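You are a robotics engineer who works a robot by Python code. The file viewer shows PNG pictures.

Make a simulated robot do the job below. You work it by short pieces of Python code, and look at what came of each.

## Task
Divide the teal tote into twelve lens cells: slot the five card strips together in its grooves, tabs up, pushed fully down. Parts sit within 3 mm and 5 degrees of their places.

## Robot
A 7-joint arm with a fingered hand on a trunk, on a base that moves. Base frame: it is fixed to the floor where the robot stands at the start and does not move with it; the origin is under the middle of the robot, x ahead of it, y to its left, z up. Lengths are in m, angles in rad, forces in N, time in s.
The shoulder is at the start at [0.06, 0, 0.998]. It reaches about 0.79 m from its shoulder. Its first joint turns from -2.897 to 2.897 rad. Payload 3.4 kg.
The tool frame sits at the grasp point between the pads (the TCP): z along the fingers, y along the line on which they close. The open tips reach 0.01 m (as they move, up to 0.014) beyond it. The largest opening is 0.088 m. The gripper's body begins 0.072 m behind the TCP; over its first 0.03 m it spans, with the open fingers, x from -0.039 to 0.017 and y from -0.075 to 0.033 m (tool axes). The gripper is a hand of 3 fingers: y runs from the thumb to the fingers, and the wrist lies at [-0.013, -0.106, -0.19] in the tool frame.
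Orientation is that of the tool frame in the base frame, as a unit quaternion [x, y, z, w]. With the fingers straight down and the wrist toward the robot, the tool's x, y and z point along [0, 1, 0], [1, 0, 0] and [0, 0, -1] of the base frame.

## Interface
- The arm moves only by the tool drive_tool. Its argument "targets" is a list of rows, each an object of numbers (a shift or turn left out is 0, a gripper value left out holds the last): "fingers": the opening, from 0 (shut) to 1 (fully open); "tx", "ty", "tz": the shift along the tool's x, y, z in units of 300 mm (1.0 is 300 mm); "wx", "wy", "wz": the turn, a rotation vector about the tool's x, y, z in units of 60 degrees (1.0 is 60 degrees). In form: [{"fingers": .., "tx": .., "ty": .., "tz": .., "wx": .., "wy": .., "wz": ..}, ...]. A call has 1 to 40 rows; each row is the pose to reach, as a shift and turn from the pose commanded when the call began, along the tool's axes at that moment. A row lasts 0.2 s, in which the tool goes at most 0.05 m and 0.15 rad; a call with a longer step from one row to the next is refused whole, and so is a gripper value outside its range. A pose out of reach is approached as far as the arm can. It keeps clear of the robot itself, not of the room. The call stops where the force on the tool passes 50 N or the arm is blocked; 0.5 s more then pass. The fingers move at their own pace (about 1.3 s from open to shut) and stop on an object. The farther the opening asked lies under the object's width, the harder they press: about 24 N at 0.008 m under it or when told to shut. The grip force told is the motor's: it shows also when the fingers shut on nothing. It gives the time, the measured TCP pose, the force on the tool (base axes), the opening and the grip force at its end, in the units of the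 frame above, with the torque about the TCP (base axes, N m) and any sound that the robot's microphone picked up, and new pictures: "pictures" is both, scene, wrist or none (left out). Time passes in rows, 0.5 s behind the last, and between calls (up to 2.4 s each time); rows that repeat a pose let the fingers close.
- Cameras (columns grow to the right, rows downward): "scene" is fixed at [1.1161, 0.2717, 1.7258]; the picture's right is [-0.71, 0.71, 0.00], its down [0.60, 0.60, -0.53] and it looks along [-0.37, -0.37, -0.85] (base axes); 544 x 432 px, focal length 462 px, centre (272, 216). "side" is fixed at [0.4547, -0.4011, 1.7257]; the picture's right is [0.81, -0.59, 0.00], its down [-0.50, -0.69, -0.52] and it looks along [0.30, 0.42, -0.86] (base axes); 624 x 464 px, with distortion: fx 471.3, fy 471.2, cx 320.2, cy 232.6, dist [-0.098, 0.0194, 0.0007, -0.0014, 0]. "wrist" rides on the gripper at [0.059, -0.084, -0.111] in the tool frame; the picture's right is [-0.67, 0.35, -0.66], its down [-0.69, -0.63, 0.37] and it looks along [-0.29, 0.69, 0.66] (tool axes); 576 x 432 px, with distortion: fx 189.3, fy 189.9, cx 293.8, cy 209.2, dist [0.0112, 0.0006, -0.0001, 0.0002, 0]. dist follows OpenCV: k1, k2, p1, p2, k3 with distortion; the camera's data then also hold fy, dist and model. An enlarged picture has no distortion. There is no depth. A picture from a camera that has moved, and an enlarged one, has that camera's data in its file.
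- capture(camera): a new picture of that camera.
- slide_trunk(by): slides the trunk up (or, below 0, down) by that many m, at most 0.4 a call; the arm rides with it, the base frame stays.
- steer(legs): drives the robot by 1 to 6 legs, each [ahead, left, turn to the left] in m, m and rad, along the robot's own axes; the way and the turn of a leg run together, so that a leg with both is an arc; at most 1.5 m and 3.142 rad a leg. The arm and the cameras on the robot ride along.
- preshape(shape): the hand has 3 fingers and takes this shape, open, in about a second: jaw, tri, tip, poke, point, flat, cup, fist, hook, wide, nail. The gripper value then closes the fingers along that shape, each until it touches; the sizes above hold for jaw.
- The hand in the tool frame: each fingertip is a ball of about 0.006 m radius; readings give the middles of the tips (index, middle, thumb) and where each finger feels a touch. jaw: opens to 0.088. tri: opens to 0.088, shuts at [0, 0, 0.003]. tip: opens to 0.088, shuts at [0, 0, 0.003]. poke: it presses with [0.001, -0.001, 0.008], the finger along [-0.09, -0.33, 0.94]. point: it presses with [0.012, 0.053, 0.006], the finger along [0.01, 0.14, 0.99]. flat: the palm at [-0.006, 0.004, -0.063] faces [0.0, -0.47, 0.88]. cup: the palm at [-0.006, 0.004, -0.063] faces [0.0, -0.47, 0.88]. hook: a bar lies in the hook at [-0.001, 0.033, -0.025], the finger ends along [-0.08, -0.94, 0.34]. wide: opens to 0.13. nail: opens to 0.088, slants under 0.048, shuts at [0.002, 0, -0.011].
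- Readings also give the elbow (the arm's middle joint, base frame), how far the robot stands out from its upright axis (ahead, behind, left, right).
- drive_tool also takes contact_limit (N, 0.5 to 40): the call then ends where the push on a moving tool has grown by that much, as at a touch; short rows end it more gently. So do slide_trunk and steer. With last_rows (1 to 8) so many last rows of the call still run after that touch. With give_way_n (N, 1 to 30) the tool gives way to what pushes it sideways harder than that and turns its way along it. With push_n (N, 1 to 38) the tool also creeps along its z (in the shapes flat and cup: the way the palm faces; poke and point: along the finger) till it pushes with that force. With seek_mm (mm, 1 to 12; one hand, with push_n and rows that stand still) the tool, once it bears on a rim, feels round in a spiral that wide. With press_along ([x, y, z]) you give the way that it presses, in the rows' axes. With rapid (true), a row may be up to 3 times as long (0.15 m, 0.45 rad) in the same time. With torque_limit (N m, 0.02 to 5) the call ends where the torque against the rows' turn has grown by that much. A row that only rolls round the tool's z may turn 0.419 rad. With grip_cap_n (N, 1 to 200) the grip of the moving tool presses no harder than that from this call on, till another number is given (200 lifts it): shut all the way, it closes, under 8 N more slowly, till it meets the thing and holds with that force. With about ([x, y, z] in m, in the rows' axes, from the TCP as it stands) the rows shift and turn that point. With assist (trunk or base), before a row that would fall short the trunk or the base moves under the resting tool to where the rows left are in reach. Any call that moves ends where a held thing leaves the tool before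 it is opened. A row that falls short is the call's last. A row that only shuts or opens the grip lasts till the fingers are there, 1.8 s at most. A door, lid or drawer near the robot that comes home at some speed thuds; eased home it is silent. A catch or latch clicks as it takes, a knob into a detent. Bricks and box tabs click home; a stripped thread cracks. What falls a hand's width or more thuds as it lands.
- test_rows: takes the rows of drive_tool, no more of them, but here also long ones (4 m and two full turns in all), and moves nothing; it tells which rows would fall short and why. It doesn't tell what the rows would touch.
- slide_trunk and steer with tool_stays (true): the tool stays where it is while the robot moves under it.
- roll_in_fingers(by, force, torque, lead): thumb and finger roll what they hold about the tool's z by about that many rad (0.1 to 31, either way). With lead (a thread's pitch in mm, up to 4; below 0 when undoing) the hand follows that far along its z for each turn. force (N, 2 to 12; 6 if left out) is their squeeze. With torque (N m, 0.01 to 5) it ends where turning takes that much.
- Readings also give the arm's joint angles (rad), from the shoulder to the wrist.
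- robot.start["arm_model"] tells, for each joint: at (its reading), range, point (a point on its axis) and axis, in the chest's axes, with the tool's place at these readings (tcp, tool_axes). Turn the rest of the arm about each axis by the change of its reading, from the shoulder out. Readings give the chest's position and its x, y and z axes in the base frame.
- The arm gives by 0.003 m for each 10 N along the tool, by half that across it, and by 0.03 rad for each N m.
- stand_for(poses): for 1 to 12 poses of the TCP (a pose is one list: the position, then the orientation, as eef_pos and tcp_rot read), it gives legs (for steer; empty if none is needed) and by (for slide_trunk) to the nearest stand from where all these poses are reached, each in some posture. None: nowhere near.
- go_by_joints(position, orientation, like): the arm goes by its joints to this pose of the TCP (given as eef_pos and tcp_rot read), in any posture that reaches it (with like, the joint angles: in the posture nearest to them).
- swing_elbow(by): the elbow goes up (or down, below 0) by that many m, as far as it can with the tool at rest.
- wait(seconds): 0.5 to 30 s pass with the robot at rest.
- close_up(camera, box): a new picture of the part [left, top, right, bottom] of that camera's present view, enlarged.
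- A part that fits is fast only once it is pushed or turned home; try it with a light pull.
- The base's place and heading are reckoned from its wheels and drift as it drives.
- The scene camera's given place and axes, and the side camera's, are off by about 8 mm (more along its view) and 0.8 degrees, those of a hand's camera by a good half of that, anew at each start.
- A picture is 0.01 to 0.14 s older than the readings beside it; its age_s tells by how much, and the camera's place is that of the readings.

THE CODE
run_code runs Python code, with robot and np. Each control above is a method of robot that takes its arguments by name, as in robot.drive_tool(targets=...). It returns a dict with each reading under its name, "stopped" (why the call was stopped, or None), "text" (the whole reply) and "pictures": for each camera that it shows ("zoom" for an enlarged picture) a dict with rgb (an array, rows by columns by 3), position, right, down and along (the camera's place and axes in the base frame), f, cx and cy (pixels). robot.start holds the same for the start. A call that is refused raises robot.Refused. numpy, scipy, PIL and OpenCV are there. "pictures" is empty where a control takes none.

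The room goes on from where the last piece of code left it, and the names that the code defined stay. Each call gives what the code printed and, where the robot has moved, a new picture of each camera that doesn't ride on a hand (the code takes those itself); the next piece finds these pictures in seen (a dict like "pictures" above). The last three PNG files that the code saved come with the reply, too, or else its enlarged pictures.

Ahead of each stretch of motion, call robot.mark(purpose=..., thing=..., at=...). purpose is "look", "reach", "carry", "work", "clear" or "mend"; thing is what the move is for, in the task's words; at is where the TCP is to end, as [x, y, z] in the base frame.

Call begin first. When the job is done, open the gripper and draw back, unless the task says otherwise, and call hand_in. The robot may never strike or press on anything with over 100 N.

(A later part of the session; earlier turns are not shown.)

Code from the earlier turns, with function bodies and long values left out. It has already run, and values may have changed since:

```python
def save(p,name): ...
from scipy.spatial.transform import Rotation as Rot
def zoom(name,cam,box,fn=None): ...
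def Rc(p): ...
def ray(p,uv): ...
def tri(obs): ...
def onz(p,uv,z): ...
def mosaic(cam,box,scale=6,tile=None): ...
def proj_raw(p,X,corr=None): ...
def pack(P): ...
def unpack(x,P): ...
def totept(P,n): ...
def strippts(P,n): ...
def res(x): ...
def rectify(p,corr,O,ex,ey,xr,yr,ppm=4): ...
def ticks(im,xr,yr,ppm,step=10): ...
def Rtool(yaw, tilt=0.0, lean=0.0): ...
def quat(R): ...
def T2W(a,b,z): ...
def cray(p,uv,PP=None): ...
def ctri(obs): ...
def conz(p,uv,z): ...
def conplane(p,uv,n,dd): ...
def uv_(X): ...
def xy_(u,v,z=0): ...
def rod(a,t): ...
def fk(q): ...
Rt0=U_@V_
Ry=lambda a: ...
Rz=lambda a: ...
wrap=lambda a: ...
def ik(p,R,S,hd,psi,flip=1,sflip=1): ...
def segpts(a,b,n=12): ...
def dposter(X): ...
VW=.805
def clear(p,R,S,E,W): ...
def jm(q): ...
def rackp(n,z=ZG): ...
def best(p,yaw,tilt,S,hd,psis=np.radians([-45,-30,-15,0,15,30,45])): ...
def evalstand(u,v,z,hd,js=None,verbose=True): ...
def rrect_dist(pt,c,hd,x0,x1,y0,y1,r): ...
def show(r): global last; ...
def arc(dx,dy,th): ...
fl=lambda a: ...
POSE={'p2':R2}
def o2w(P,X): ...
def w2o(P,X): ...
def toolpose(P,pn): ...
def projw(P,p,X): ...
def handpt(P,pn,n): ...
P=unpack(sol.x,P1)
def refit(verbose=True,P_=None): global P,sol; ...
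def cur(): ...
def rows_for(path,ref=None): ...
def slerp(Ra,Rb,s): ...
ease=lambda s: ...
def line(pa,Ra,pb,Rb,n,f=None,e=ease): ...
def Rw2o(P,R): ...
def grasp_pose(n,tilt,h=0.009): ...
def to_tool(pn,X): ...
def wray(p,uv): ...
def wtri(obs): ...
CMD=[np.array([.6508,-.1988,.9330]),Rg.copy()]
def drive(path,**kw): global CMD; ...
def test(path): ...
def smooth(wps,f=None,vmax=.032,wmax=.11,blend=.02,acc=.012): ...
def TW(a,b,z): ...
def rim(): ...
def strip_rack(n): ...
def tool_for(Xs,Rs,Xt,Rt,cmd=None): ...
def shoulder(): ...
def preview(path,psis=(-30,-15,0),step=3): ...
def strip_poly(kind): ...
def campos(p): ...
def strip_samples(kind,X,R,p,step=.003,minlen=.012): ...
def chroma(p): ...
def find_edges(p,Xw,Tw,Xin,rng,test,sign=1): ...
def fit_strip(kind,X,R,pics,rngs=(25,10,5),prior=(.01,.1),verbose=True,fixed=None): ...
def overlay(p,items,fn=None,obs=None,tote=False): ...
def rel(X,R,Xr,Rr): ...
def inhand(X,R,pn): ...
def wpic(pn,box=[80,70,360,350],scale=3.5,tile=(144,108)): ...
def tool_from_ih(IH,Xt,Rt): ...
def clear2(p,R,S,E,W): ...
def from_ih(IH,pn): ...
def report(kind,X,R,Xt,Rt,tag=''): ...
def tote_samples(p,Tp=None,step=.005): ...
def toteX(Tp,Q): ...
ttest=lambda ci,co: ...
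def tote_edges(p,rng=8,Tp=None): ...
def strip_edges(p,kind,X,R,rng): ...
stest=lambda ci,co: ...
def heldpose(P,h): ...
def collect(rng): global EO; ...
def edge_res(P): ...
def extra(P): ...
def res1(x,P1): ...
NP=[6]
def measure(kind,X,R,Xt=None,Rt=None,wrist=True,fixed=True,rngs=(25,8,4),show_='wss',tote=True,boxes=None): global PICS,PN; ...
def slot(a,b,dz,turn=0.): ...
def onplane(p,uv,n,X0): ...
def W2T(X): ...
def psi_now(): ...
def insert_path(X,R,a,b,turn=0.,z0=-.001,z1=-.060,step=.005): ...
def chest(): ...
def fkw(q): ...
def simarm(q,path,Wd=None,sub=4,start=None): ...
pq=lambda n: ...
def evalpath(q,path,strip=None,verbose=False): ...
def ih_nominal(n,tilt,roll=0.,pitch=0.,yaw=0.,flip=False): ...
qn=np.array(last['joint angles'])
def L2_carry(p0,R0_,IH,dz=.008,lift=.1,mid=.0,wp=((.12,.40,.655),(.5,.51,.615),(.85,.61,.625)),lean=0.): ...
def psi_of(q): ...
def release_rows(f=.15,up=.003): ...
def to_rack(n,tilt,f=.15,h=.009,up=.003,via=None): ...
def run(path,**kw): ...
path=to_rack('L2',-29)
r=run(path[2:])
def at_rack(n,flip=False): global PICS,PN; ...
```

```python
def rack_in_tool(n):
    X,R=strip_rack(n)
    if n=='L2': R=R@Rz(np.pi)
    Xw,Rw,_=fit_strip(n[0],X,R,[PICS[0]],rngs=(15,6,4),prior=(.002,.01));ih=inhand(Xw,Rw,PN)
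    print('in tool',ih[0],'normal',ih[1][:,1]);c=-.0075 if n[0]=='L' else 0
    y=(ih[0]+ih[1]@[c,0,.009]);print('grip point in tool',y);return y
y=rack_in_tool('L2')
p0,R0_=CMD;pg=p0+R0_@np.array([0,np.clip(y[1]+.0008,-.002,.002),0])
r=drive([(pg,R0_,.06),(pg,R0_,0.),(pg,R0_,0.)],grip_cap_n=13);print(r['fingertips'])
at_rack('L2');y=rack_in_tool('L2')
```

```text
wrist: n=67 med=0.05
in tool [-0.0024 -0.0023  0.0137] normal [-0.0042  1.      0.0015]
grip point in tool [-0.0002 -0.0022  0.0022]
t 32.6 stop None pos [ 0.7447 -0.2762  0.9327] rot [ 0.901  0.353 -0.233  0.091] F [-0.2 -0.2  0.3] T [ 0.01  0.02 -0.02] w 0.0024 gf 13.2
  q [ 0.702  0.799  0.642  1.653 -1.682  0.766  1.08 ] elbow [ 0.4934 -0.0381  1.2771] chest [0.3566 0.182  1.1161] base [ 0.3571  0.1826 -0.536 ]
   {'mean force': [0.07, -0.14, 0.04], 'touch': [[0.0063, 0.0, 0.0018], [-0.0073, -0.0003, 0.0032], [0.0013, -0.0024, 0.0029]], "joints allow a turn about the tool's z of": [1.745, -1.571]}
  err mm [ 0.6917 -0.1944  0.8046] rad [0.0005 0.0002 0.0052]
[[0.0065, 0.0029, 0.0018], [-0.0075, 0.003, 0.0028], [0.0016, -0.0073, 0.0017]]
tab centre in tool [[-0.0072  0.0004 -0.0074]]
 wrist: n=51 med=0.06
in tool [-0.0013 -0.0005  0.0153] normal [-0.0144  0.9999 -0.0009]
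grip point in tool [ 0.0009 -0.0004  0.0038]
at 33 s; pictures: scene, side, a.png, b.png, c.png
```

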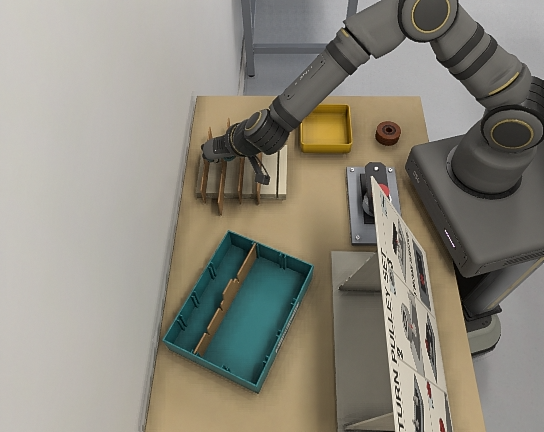

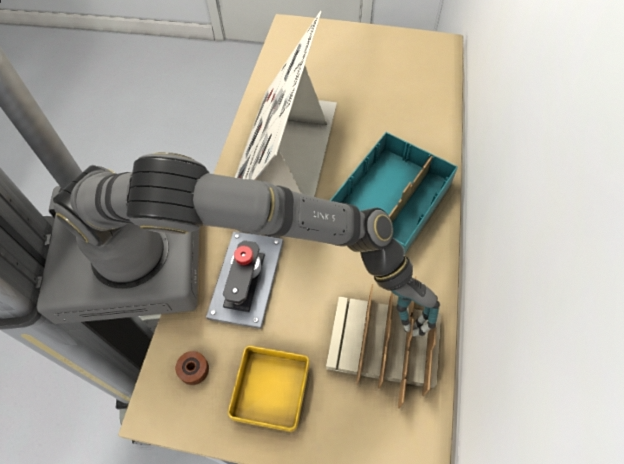

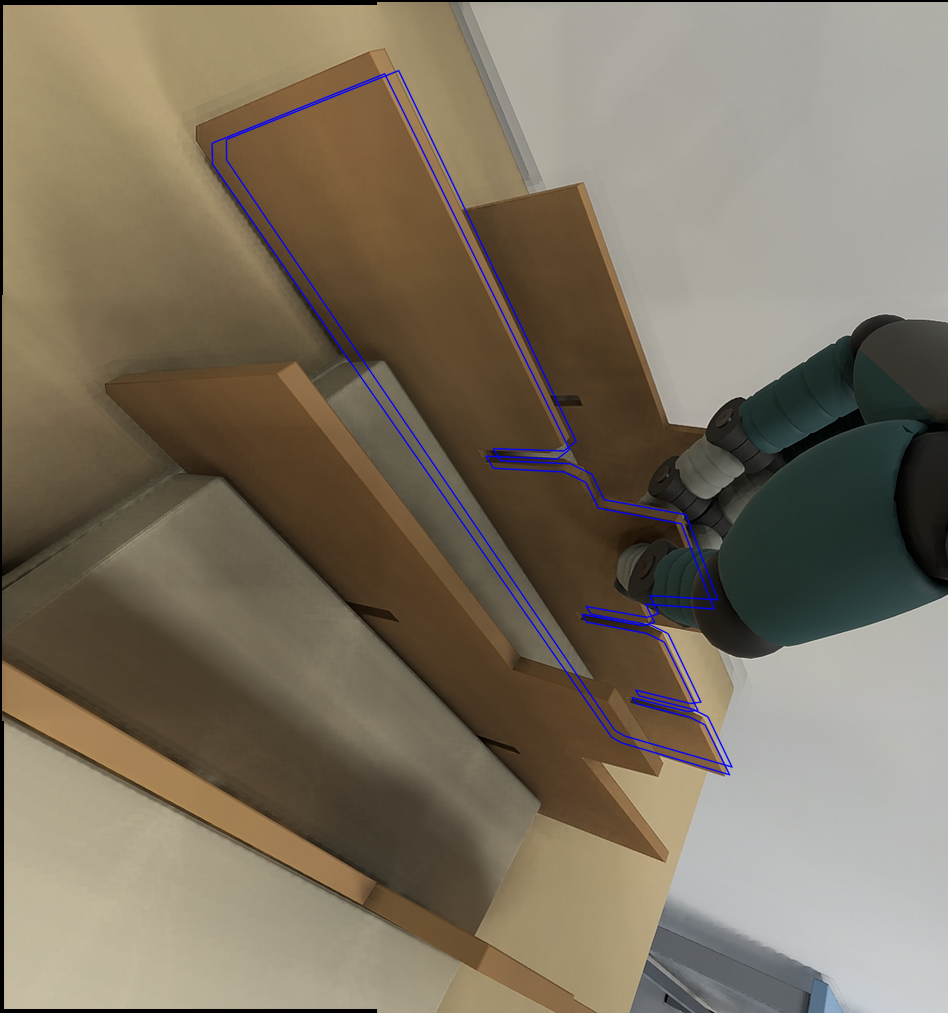

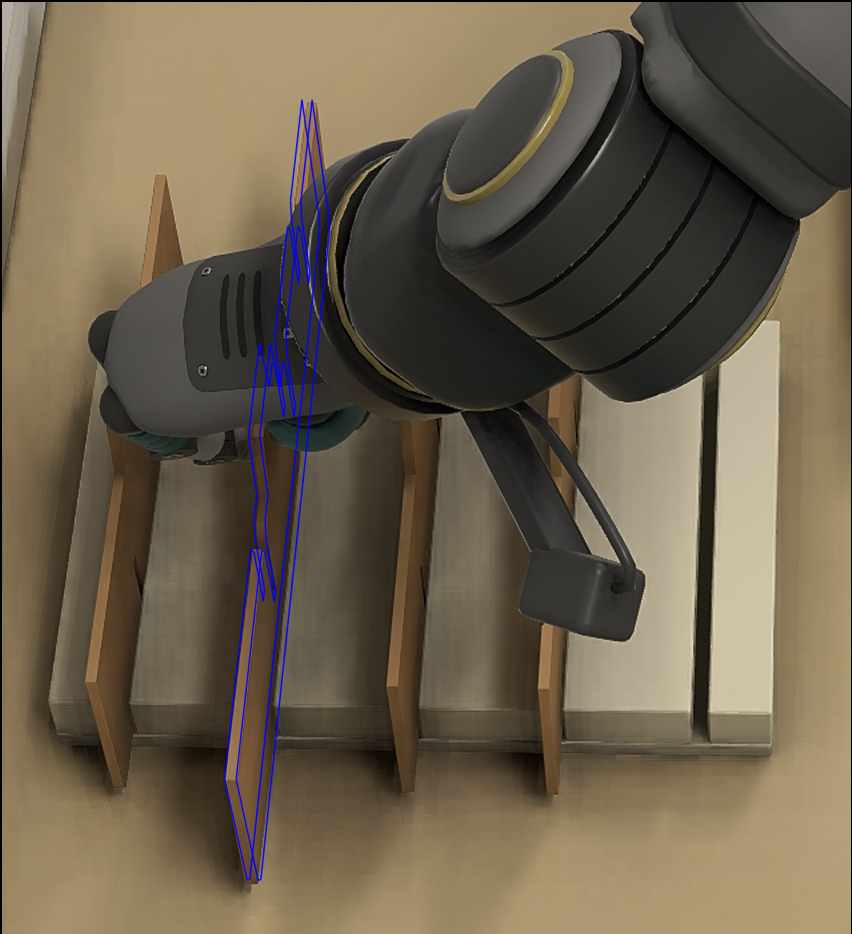

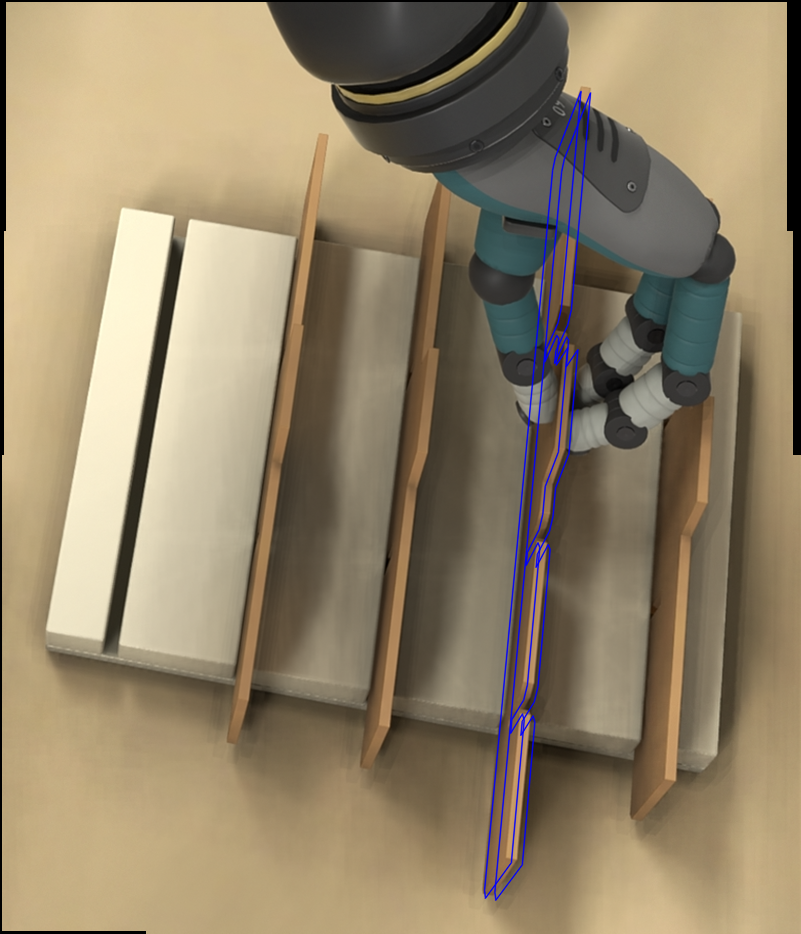

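```python
def lift(n,h=.105):
    p0,R0_=CMD
    r=run([(p0+[0,0,z*h/.1],R0_,None) for z in (.004,.011,.022,.04,.062,.082,.095,.1)]);print(r['fingertips'])
    NP[0]+=1;pn=f'p{NP[0]}';POSE[pn]=last;P[pn]=np.zeros(6)
    w=wpic(pn,box=[60,40,380,400],scale=3,tile=(192,144));X0,R0s=strip_rack(n)
    if n=='L2': R0s=R0s@Rz(np.pi)
    X0=X0+[0,0,h]
    X,R,o=fit_strip(n[0],X0,R0s,[w],rngs=(40,25,10,4));print('shift',rel(X,R,X0,R0s));overlay(w,[(n[0],X,R)],'a.png',o)
    global PICS,PN;PICS=[w];PN=pn
    return inhand(X,R,pn)
robot.mark(purpose='carry',thing='second long card strip',at=fl(w2o(P,TW(-.0075,.03,rim()+.008))[0]))
IH=lift('L2')
```

```text
t 35.2 stop None pos [ 0.7435 -0.2775  1.0359] rot [ 0.901  0.353 -0.233  0.091] F [ 0.4 -0.5 -0.1] T [0.   0.01 0.02] w 0.0019 gf 12.8
  q [ 0.805  0.609  0.787  1.606 -1.379  0.838  0.759] elbow [ 0.4721 -0.0105  1.313 ] chest [0.3565 0.182  1.1157] base [ 0.3571  0.1826 -0.536 ]
   {'touch': [[0.0065, -0.0006, 0.0019], [-0.0079, -0.0016, 0.0034], [0.0011, -0.0029, 0.0022]], "joints allow a turn about the tool's z of": [1.745, -1.571]}
  err mm [-0.5083 -1.4944 -0.9954] rad [0.0005 0.0002 0.0052]
[[0.0058, 0.0041, 0.0014], [-0.0075, 0.003, 0.0028], [0.0016, -0.0073, 0.0017]]
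 wrist: n=130 med=0.04
shift [-3.6  -3.82 -2.33 -0.73  4.33 -4.34]
at 35 s; pictures: scene, side, a.png
```

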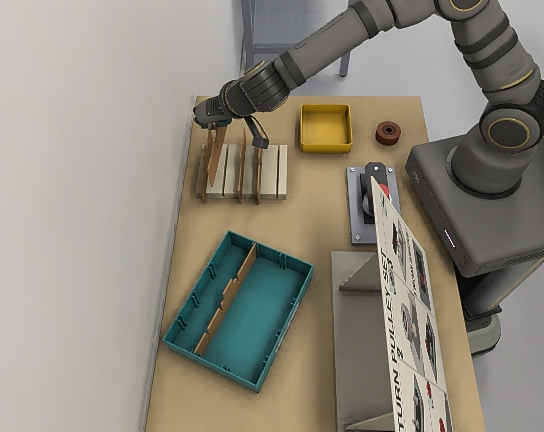

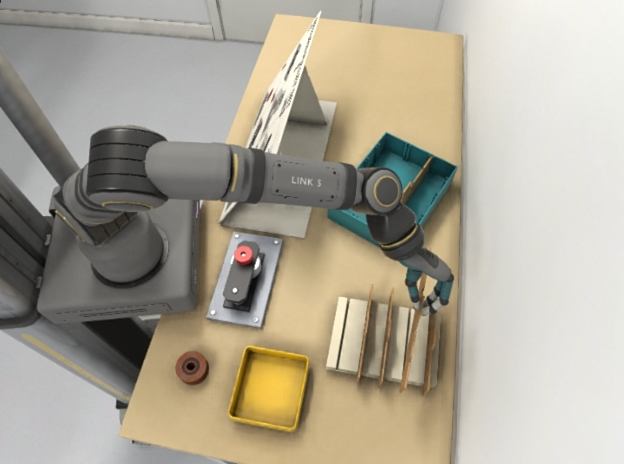

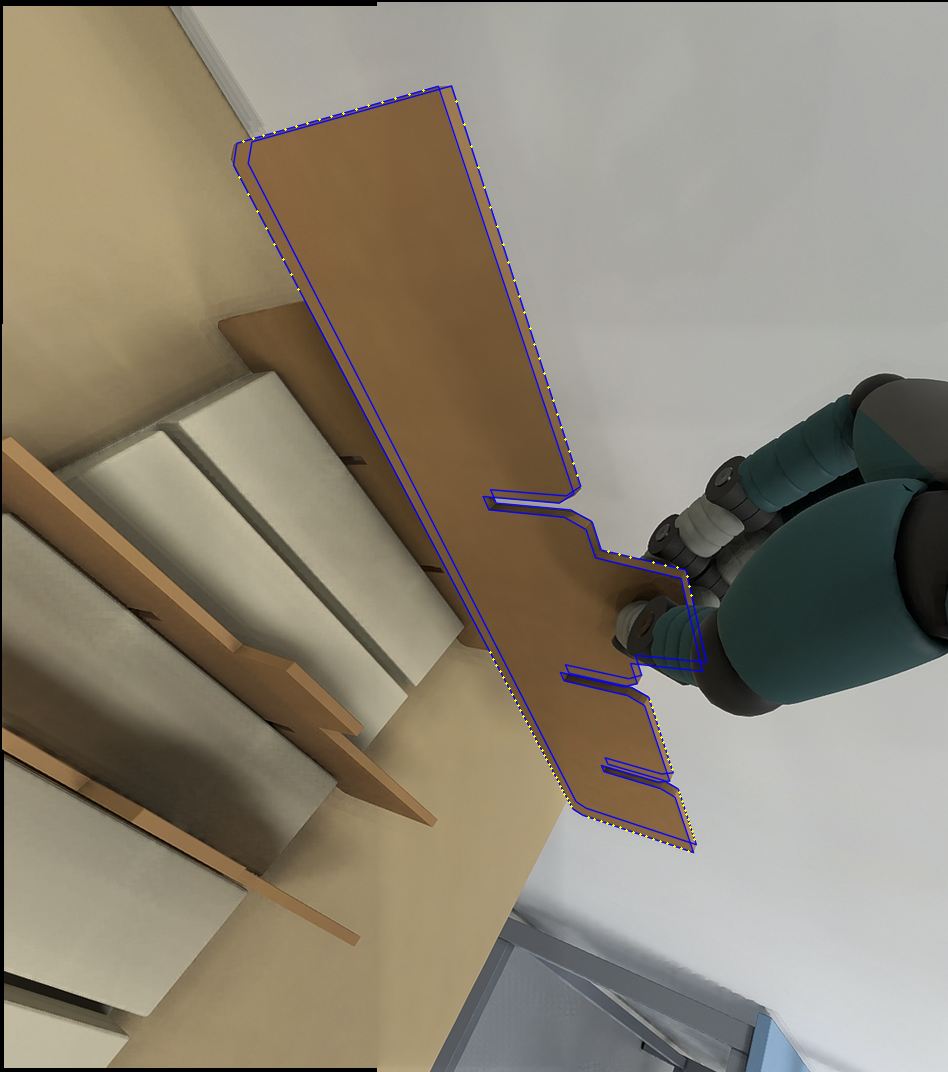

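```python
def L2_carry(p0,R0_,IH,dz=.008,mid=.04,wp=((.12,.40,.655),(.5,.52,.62),(.85,.62,.628)),lean=12.):
    ph,Rh=tool_from_ih(IH,*slot(0,.03,dz));pe=np.r_[ph[:2],ph[2]+.035]
    wps=[(p0,R0_)];an=np.radians(160);D=Rz(-an)@Rh
    for s,u,v in wp:
        b=np.sin(np.pi*s);R=Rz(an*s)@slerp(R0_,D,s)
        h=R@Rt0.T[:,2];ax=np.cross(h,[0,0,-1.]);R=Rot.from_rotvec(ax/np.linalg.norm(ax)*np.radians(lean)*b).as_matrix()@R
        wps.append((w2o(P,xy_(u,v,p0[2]+s*(pe[2]-p0[2])+mid*b))[0],R))
    return smooth(wps+[(pe,Rh),(ph,Rh)],blend=.02,vmax=.03,wmax=.11,acc=.008)
qn=np.array(last['joint angles'])
for kw in (dict(),dict(lean=16,mid=.05)):
    pc=L2_carry(*CMD,IH,**kw);pc2=line(*pc[-1][:2],*tool_from_ih(IH,*slot(0,.03,-.058)),6)
    Q=evalpath(qn,pc+pc2,('L',IH),verbose=not kw);print(psi_of(Q[-1]),len(pc))
    poly=strip_poly('L');print([round(float(o2w(P,p+(IH[0]+np.c_[poly[:,0],0*poly[:,0],poly[:,1]]@IH[1].T)@R.T)[:,2].min()),3) for p,R,_ in pc])
    c,Rb=chest();print('upper arm to poster',min(dposter(o2w(P,segpts(fkw(q)[2][1],fkw(q)[2][3]))).min() for q in Q),'elbow z',min(fkw(q)[2][3][2] for q in Q),'cam z',min((fkw(q)[0]+fkw(q)[1]@[.059,-.084,-.111])[2] for q in Q))
    test(pc+pc2)
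```

```text
[0.347 0.717 1.039] [ 0.81  0.59  0.8   1.62 -1.37  0.83  0.75] [0.197 0.212 0.201 0.192 0.17  0.942 0.831 0.08 ]
[0.355 0.708 1.04 ] [ 0.84  0.55  0.82  1.68 -1.35  0.8   0.73] [0.193 0.203 0.188 0.203 0.183 0.888 0.796 0.094]
[0.367 0.694 1.043] [ 0.89  0.49  0.87  1.76 -1.31  0.74  0.68] [0.187 0.192 0.167 0.22  0.204 0.809 0.74  0.112]
[0.383 0.674 1.047] [ 0.97  0.41  0.94  1.85 -1.23  0.66  0.58] [0.177 0.179 0.14  0.242 0.231 0.712 0.663 0.12 ]
[0.4   0.657 1.051] [ 1.06  0.34  1.03  1.93 -1.13  0.59  0.45] [0.17  0.17  0.117 0.261 0.255 0.635 0.587 0.124]
[0.413 0.651 1.053] [ 1.14  0.32  1.11  1.96 -1.05  0.54  0.31] [0.168 0.168 0.107 0.269 0.267 0.608 0.537 0.118]
[0.425 0.648 1.055] [ 1.21  0.33  1.19  1.97 -0.98  0.51  0.16] [0.168 0.168 0.101 0.273 0.276 0.595 0.508 0.109]
[0.437 0.644 1.058] [ 1.29  0.36  1.29  1.98 -0.93  0.5   0.01] [0.168 0.168 0.096 0.276 0.283 0.588 0.499 0.101]
[0.449 0.641 1.06 ] [ 1.35  0.41  1.38  1.98 -0.9   0.51 -0.12] [0.17  0.17  0.094 0.278 0.289 0.586 0.511 0.093]
[0.461 0.637 1.062] [ 1.38  0.47  1.45  1.97 -0.88  0.54 -0.24] [0.171 0.171 0.092 0.278 0.294 0.591 0.539 0.087]
[0.473 0.634 1.065] [ 1.39  0.54  1.51  1.97 -0.87  0.58 -0.36] [0.174 0.174 0.092 0.277 0.297 0.601 0.577 0.081]
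[0.485 0.63  1.067] [ 1.39  0.62  1.55  1.95 -0.86  0.62 -0.47] [0.176 0.176 0.093 0.275 0.299 0.616 0.624 0.076]
[0.498 0.627 1.069] [ 1.37  0.69  1.58  1.93 -0.85  0.68 -0.58] [0.178 0.178 0.094 0.272 0.299 0.636 0.675 0.073]
[0.51  0.623 1.071] [ 1.34  0.75  1.6   1.9  -0.84  0.73 -0.69] [0.181 0.181 0.096 0.268 0.298 0.662 0.731 0.07 ]
[0.521 0.621 1.072] [ 1.31  0.81  1.62  1.88 -0.82  0.78 -0.79] [0.183 0.183 0.099 0.263 0.295 0.689 0.779 0.068]
[0.532 0.621 1.07 ] [ 1.27  0.88  1.63  1.85 -0.82  0.81 -0.9 ] [0.184 0.184 0.102 0.257 0.288 0.714 0.809 0.064]
[0.543 0.622 1.068] [ 1.23  0.95  1.63  1.82 -0.82  0.84 -1.01] [0.184 0.184 0.107 0.248 0.28  0.744 0.841 0.061]
[0.554 0.623 1.065] [ 1.19  1.02  1.63  1.79 -0.81  0.88 -1.12] [0.185 0.186 0.112 0.239 0.271 0.78  0.88  0.06 ]
[0.565 0.624 1.062] [ 1.15  1.08  1.64  1.74 -0.8   0.93 -1.23] [0.185 0.188 0.118 0.229 0.261 0.822 0.926 0.059]
[0.576 0.624 1.06 ] [ 1.1   1.14  1.64  1.69 -0.79  0.98 -1.34] [0.185 0.191 0.125 0.218 0.249 0.872 0.977 0.061]
[0.587 0.625 1.057] [ 1.05  1.2   1.65  1.64 -0.78  1.03 -1.45] [0.185 0.194 0.133 0.207 0.237 0.864 1.033 0.063]
[0.598 0.626 1.054] [ 0.99  1.24  1.65  1.57 -0.77  1.09 -1.56] [0.184 0.199 0.142 0.195 0.224 0.816 1.094 0.067]
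[0.609 0.627 1.052] [ 0.93  1.29  1.65  1.5  -0.75  1.16 -1.67] [0.182 0.204 0.152 0.182 0.21  0.774 1.16  0.073]
[0.62  0.628 1.049] [ 0.87  1.32  1.66  1.42 -0.74  1.23 -1.78] [0.178 0.211 0.162 0.169 0.196 0.735 1.23  0.079]
[0.634 0.63  1.045] [ 0.78  1.36  1.66  1.32 -0.73  1.31 -1.88] [0.172 0.22  0.175 0.152 0.18  0.696 1.307 0.085]
[0.648 0.632 1.04 ] [ 0.69  1.4   1.66  1.19 -0.71  1.39 -1.99] [0.163 0.23  0.189 0.135 0.163 0.615 1.393 0.093]
[0.663 0.635 1.036] [ 0.58  1.43  1.66  1.03 -0.7   1.49 -2.11] [0.149 0.242 0.205 0.118 0.145 0.516 1.491 0.102]
[0.675 0.637 1.028] [ 0.47  1.45  1.65  0.88 -0.7   1.58 -2.21] [0.132 0.253 0.22  0.104 0.131 0.429 1.578 0.109]
[0.678 0.637 1.013] [ 0.45  1.48  1.64  0.85 -0.71  1.58 -2.25] [0.127 0.253 0.227 0.1   0.128 0.423 1.584 0.112]
[0.679 0.637 1.001] [ 0.45  1.5   1.63  0.86 -0.72  1.57 -2.27] [0.127 0.25  0.231 0.1   0.128 0.442 1.565 0.112]
[0.679 0.637 0.996] [ 0.46  1.51  1.63  0.87 -0.72  1.56 -2.27] [0.127 0.25  0.232 0.1   0.128 0.448 1.559 0.112]
[0.679 0.637 0.991] [ 0.46  1.52  1.62  0.87 -0.72  1.55 -2.28] [0.127 0.249 0.234 0.1   0.128 0.455 1.552 0.112]
[0.679 0.637 0.979] [ 0.46  1.54  1.61  0.88 -0.73  1.54 -2.29] [0.127 0.248 0.238 0.1   0.128 0.471 1.536 0.112]
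[0.679 0.637 0.963] [ 0.47  1.56  1.6   0.89 -0.74  1.52 -2.31] [0.128 0.248 0.244 0.1   0.128 0.49  1.517 0.112]
[0.679 0.637 0.947] [ 0.47  1.59  1.59  0.89 -0.75  1.5  -2.33] [0.128 0.248 0.252 0.1   0.128 0.471 1.499 0.112]
[0.679 0.637 0.935] [ 0.47  1.61  1.58  0.88 -0.76  1.49 -2.34] [0.129 0.249 0.258 0.1   0.128 0.451 1.486 0.112]
[0.679 0.637 0.93 ] [ 0.46  1.62  1.57  0.88 -0.76  1.48 -2.35] [0.13  0.25  0.26  0.1   0.128 0.443 1.481 0.112]
  n 37 end q [ 0.46  1.62  1.57  0.88 -0.76  1.48 -2.35] min[fore,wrist,cam|wall wrist,cam|joint,q6,strip] [0.127 0.168 0.092 0.1   0.128 0.423 0.499 0.059] dq 0.16
-91 31
[0.964, 0.965, 0.967, 0.97, 0.973, 0.976, 0.978, 0.98, 0.983, 0.985, 0.986, 0.988, 0.99, 0.991, 0.992, 0.99, 0.987, 0.985, 0.983, 0.982, 0.98, 0.979, 0.977, 0.976, 0.973, 0.97, 0.967, 0.962, 0.947, 0.934, 0.93]
upper arm to poster 0.15766137021588758 elbow z 1.1031977151007666 cam z 0.9884072663377111
every row is in reach
fingertips at the last pose, as now bent (base frame): [[0.919, 0.02, 0.923], [0.931, 0.024, 0.93], [0.928, 0.011, 0.926]]
  n 37 end q [ 0.46  1.61  1.56  0.88 -0.75  1.48 -2.35] min[fore,wrist,cam|wall wrist,cam|joint,q6,strip] [0.127 0.176 0.096 0.1   0.128 0.426 0.578 0.06 ] dq 0.15
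-91 31
[0.964, 0.966, 0.968, 0.972, 0.976, 0.979, 0.982, 0.985, 0.988, 0.99, 0.992, 0.995, 0.997, 0.999, 0.999, 0.996, 0.993, 0.991, 0.988, 0.986, 0.984, 0.982, 0.981, 0.979, 0.975, 0.971, 0.968, 0.962, 0.947, 0.935, 0.93]
upper arm to poster 0.15781520240049415 elbow z 1.1042820964018623 cam z 0.9884072663376599
every row is in reach
fingertips at the last pose, as now bent (base frame): [[0.919, 0.02, 0.923], [0.931, 0.024, 0.93], [0.928, 0.011, 0.926]]
at 35 s; pictures: scene, side
```

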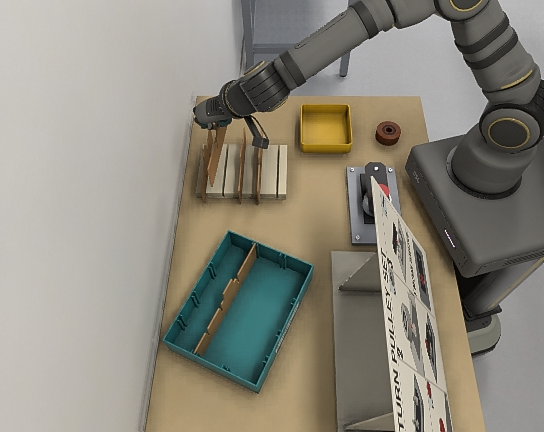

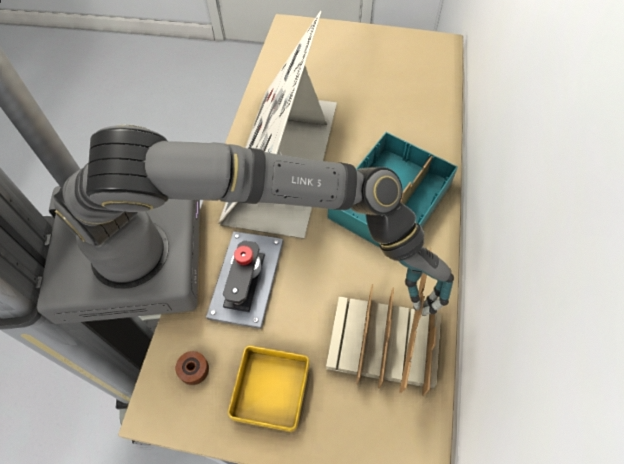

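```python
pc=L2_carry(*CMD,IH,dz=.014,lean=14,mid=.04);pc.append(pc[-1])
r=run(pc);print(r['fingertips'])
X,R=measure('L',*slot(0,.03,.014),rngs=(40,20,8,4));report('L',X,R,*slot(0,.03,0))
```

```text
t 42.2 stop None pos [0.9253 0.0172 1.0021] rot [-0.196  0.938  0.063  0.278] F [-0.2  0.3 -0.3] T [ 0.   -0.01  0.  ] w 0.0007 gf 13.1
  q [ 0.456  1.482  1.595  0.855 -0.675  1.562 -2.281] elbow [ 0.5812 -0.0497  1.1415] chest [0.3569 0.1821 1.1165] base [ 0.3571  0.1826 -0.536 ]
   {'touch': [[0.005, 0.0021, 0.003], [-0.0081, -0.0012, 0.0031], [0.0004, -0.0019, 0.0023]], "joints allow a turn about the tool's z of": [6.283, -0.873]}
  err mm [0.205  0.2071 1.3296] rad [-0.0005  0.0036  0.0018]
[[0.0038, 0.0051, 0.0033], [-0.0093, 0.0022, 0.0033], [0.0011, -0.0063, 0.0022]]
s:wrist 159/0.07 s:scene 157/0.09 s:side 8/0.26 t:wrist 39/0.15 t:scene 153/0.11 t:side 70/0.19
tote moved [-0.02  0.1  -0.01] pose err [ 0.0011  0.0014  0.0001 -0.0045 -0.002  -0.0002]
in hand [-0.0004 -0.0045  0.0151] [ -44.55    3.45 -158.52]
 [  4.56   0.39  15.1    2.41  -1.59 -10.6 ] bottom ends [ 8.3 24.5 12.4] [  4.2 -19.4  18. ]
at 42 s; pictures: scene, side, a.png, b.png, c.png
```

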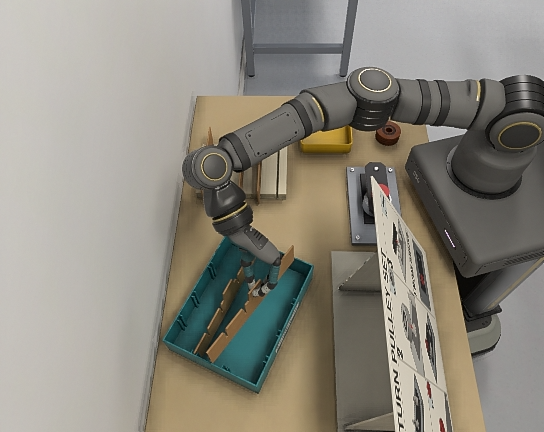

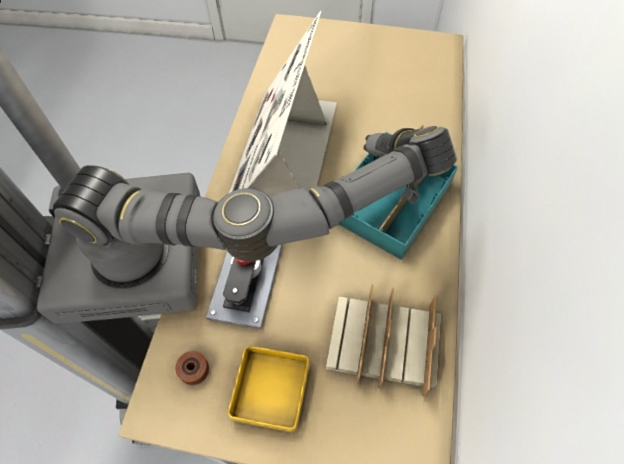

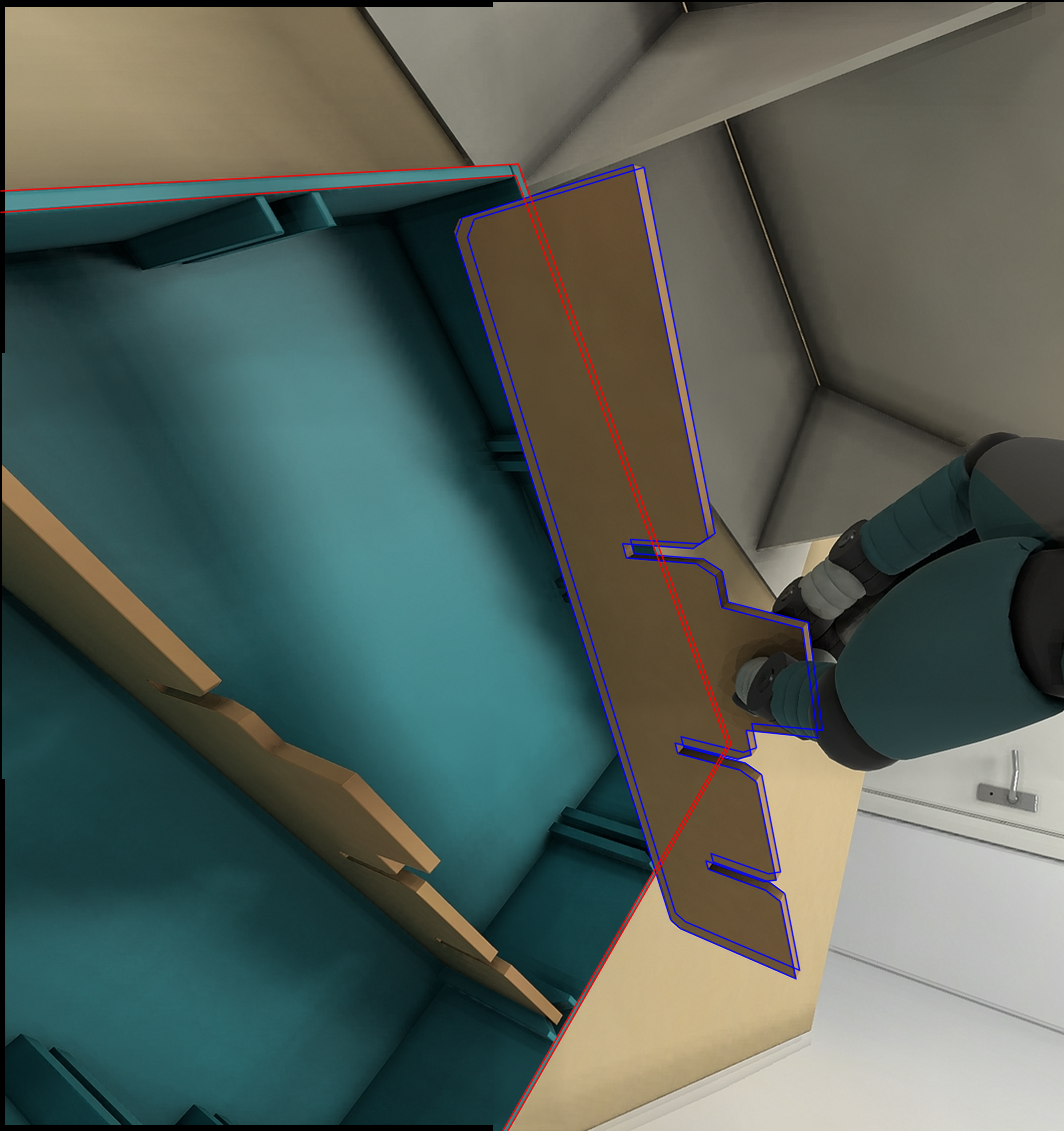

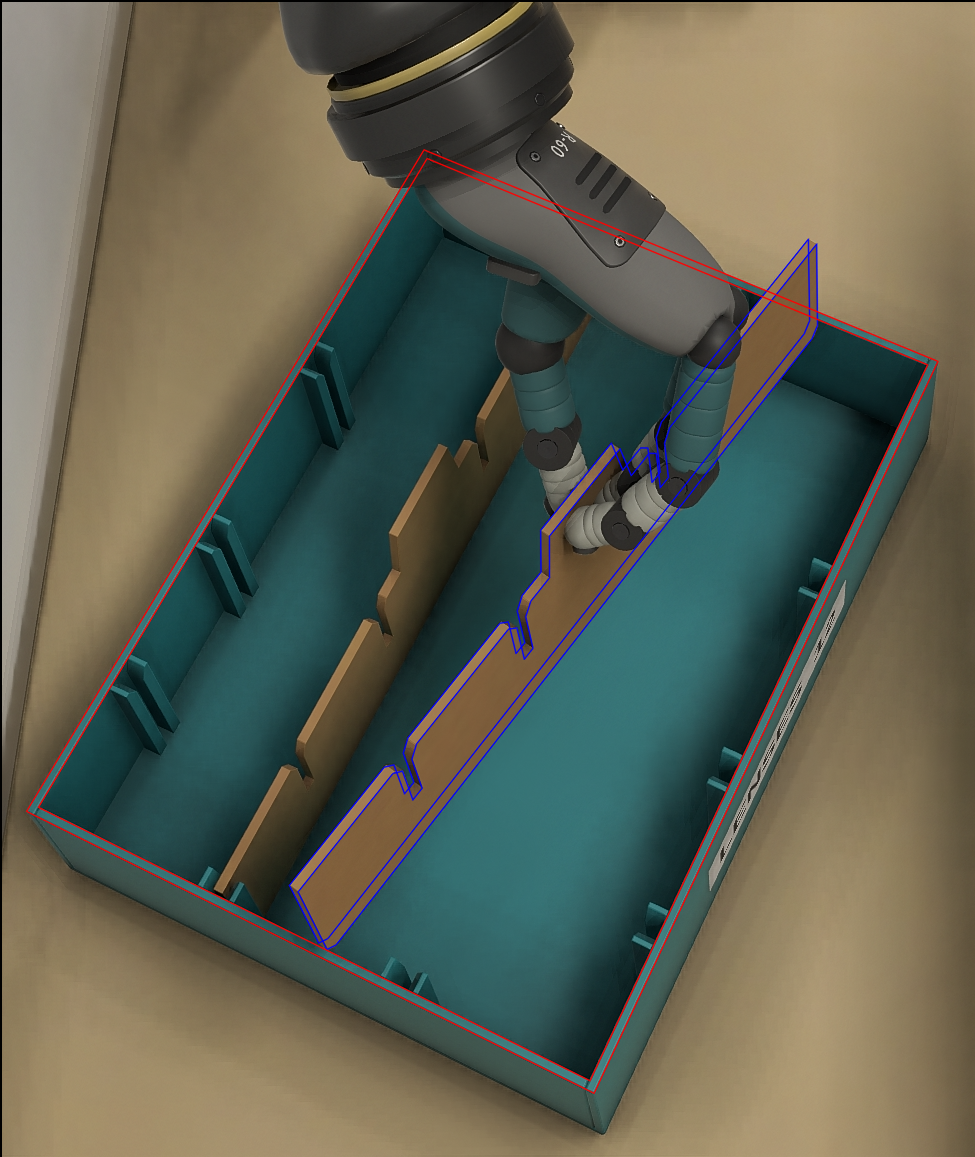

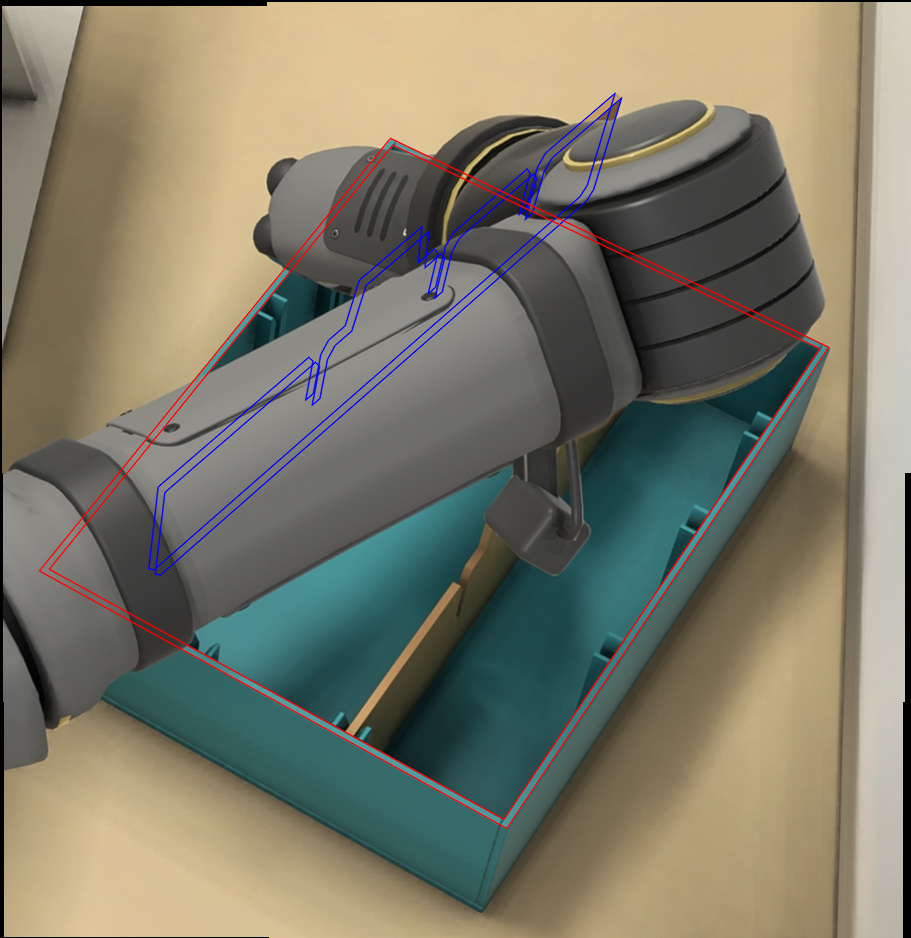

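```python
def ihang(X,R,flip=False):
    ih=inhand(X,R,PN);n=ih[1][:,1]*(1 if flip else -1);print('normal in tool: yaw',np.degrees(np.arctan2(-n[0],n[1])).round(2),'roll',np.degrees(np.arcsin(n[2])).round(2))
ihang(X,R,True);print(IH[1][:,1])
ph,Rh=tool_for(X,R,*slot(0,.03,.007))
path=line(*CMD,ph,Rh,5)+[(ph,Rh,None)]
Q=evalpath(np.array(last['joint angles']),path+line(ph,Rh,*tool_for(X,R,*slot(0,.03,-.058)),4))
r=run(path);print(r['fingertips'])
X,R=measure('L',*slot(0,.03,.007),rngs=(40,20,8,4));report('L',X,R,*slot(0,.03,0));ihang(X,R,True)
```

```text
normal in tool: yaw 14.15 roll 6.37
[-0.0631  0.9967  0.0518]
  n 10 end q [ 0.28  1.58  1.52  0.59 -0.75  1.69 -2.56] min[fore,wrist,cam|wall wrist,cam|joint,q6,strip] [0.092 0.252 0.232 0.084 0.106 0.222 1.58  9.   ] dq 0.09
t 43.7 stop None pos [0.9193 0.0136 0.9924] rot [-0.291  0.918  0.067  0.263] F [ 0.7 -0.7 -1.4] T [-0.03  0.02  0.01] w 0.0007 gf 12.3
  q [ 0.278  1.475  1.552  0.567 -0.71   1.778 -2.492] elbow [ 0.6131 -0.0107  1.1412] chest [0.357  0.1822 1.1165] base [ 0.3571  0.1826 -0.536 ]
   {'touch': [[0.005, 0.0018, 0.0027], [-0.0077, -0.0006, 0.0035], [-0.0005, -0.0014, 0.0017]], "joints allow a turn about the tool's z of": [2.967, -0.524]}
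  err mm [-2.0638 -0.0959 -0.4847] rad [-0.0005 -0.0023  0.0072]
[[0.0038, 0.0051, 0.0033], [-0.0093, 0.0022, 0.0033], [0.0011, -0.0063, 0.0022]]
s:wrist 165/0.06 s:scene 139/0.12 s:side 41/0.22 t:wrist 29/0.09 t:scene 151/0.11 t:side 70/0.15
tote moved [-0.01  0.   -0.  ] pose err [ 0.0003  0.0019  0.0006 -0.0009  0.0005  0.0006]
in hand [-0.0021 -0.0055  0.0153] [ -44.56    3.89 -158.41]
 [-0.73  0.42  6.63 -0.11 -0.22  0.19] bottom ends [-0.5 -0.1  6.2] [-0.5  0.7  7.1]
normal in tool: yaw 14.16 roll 6.69
at 44 s; pictures: scene, side, a.png, b.png, c.png
```

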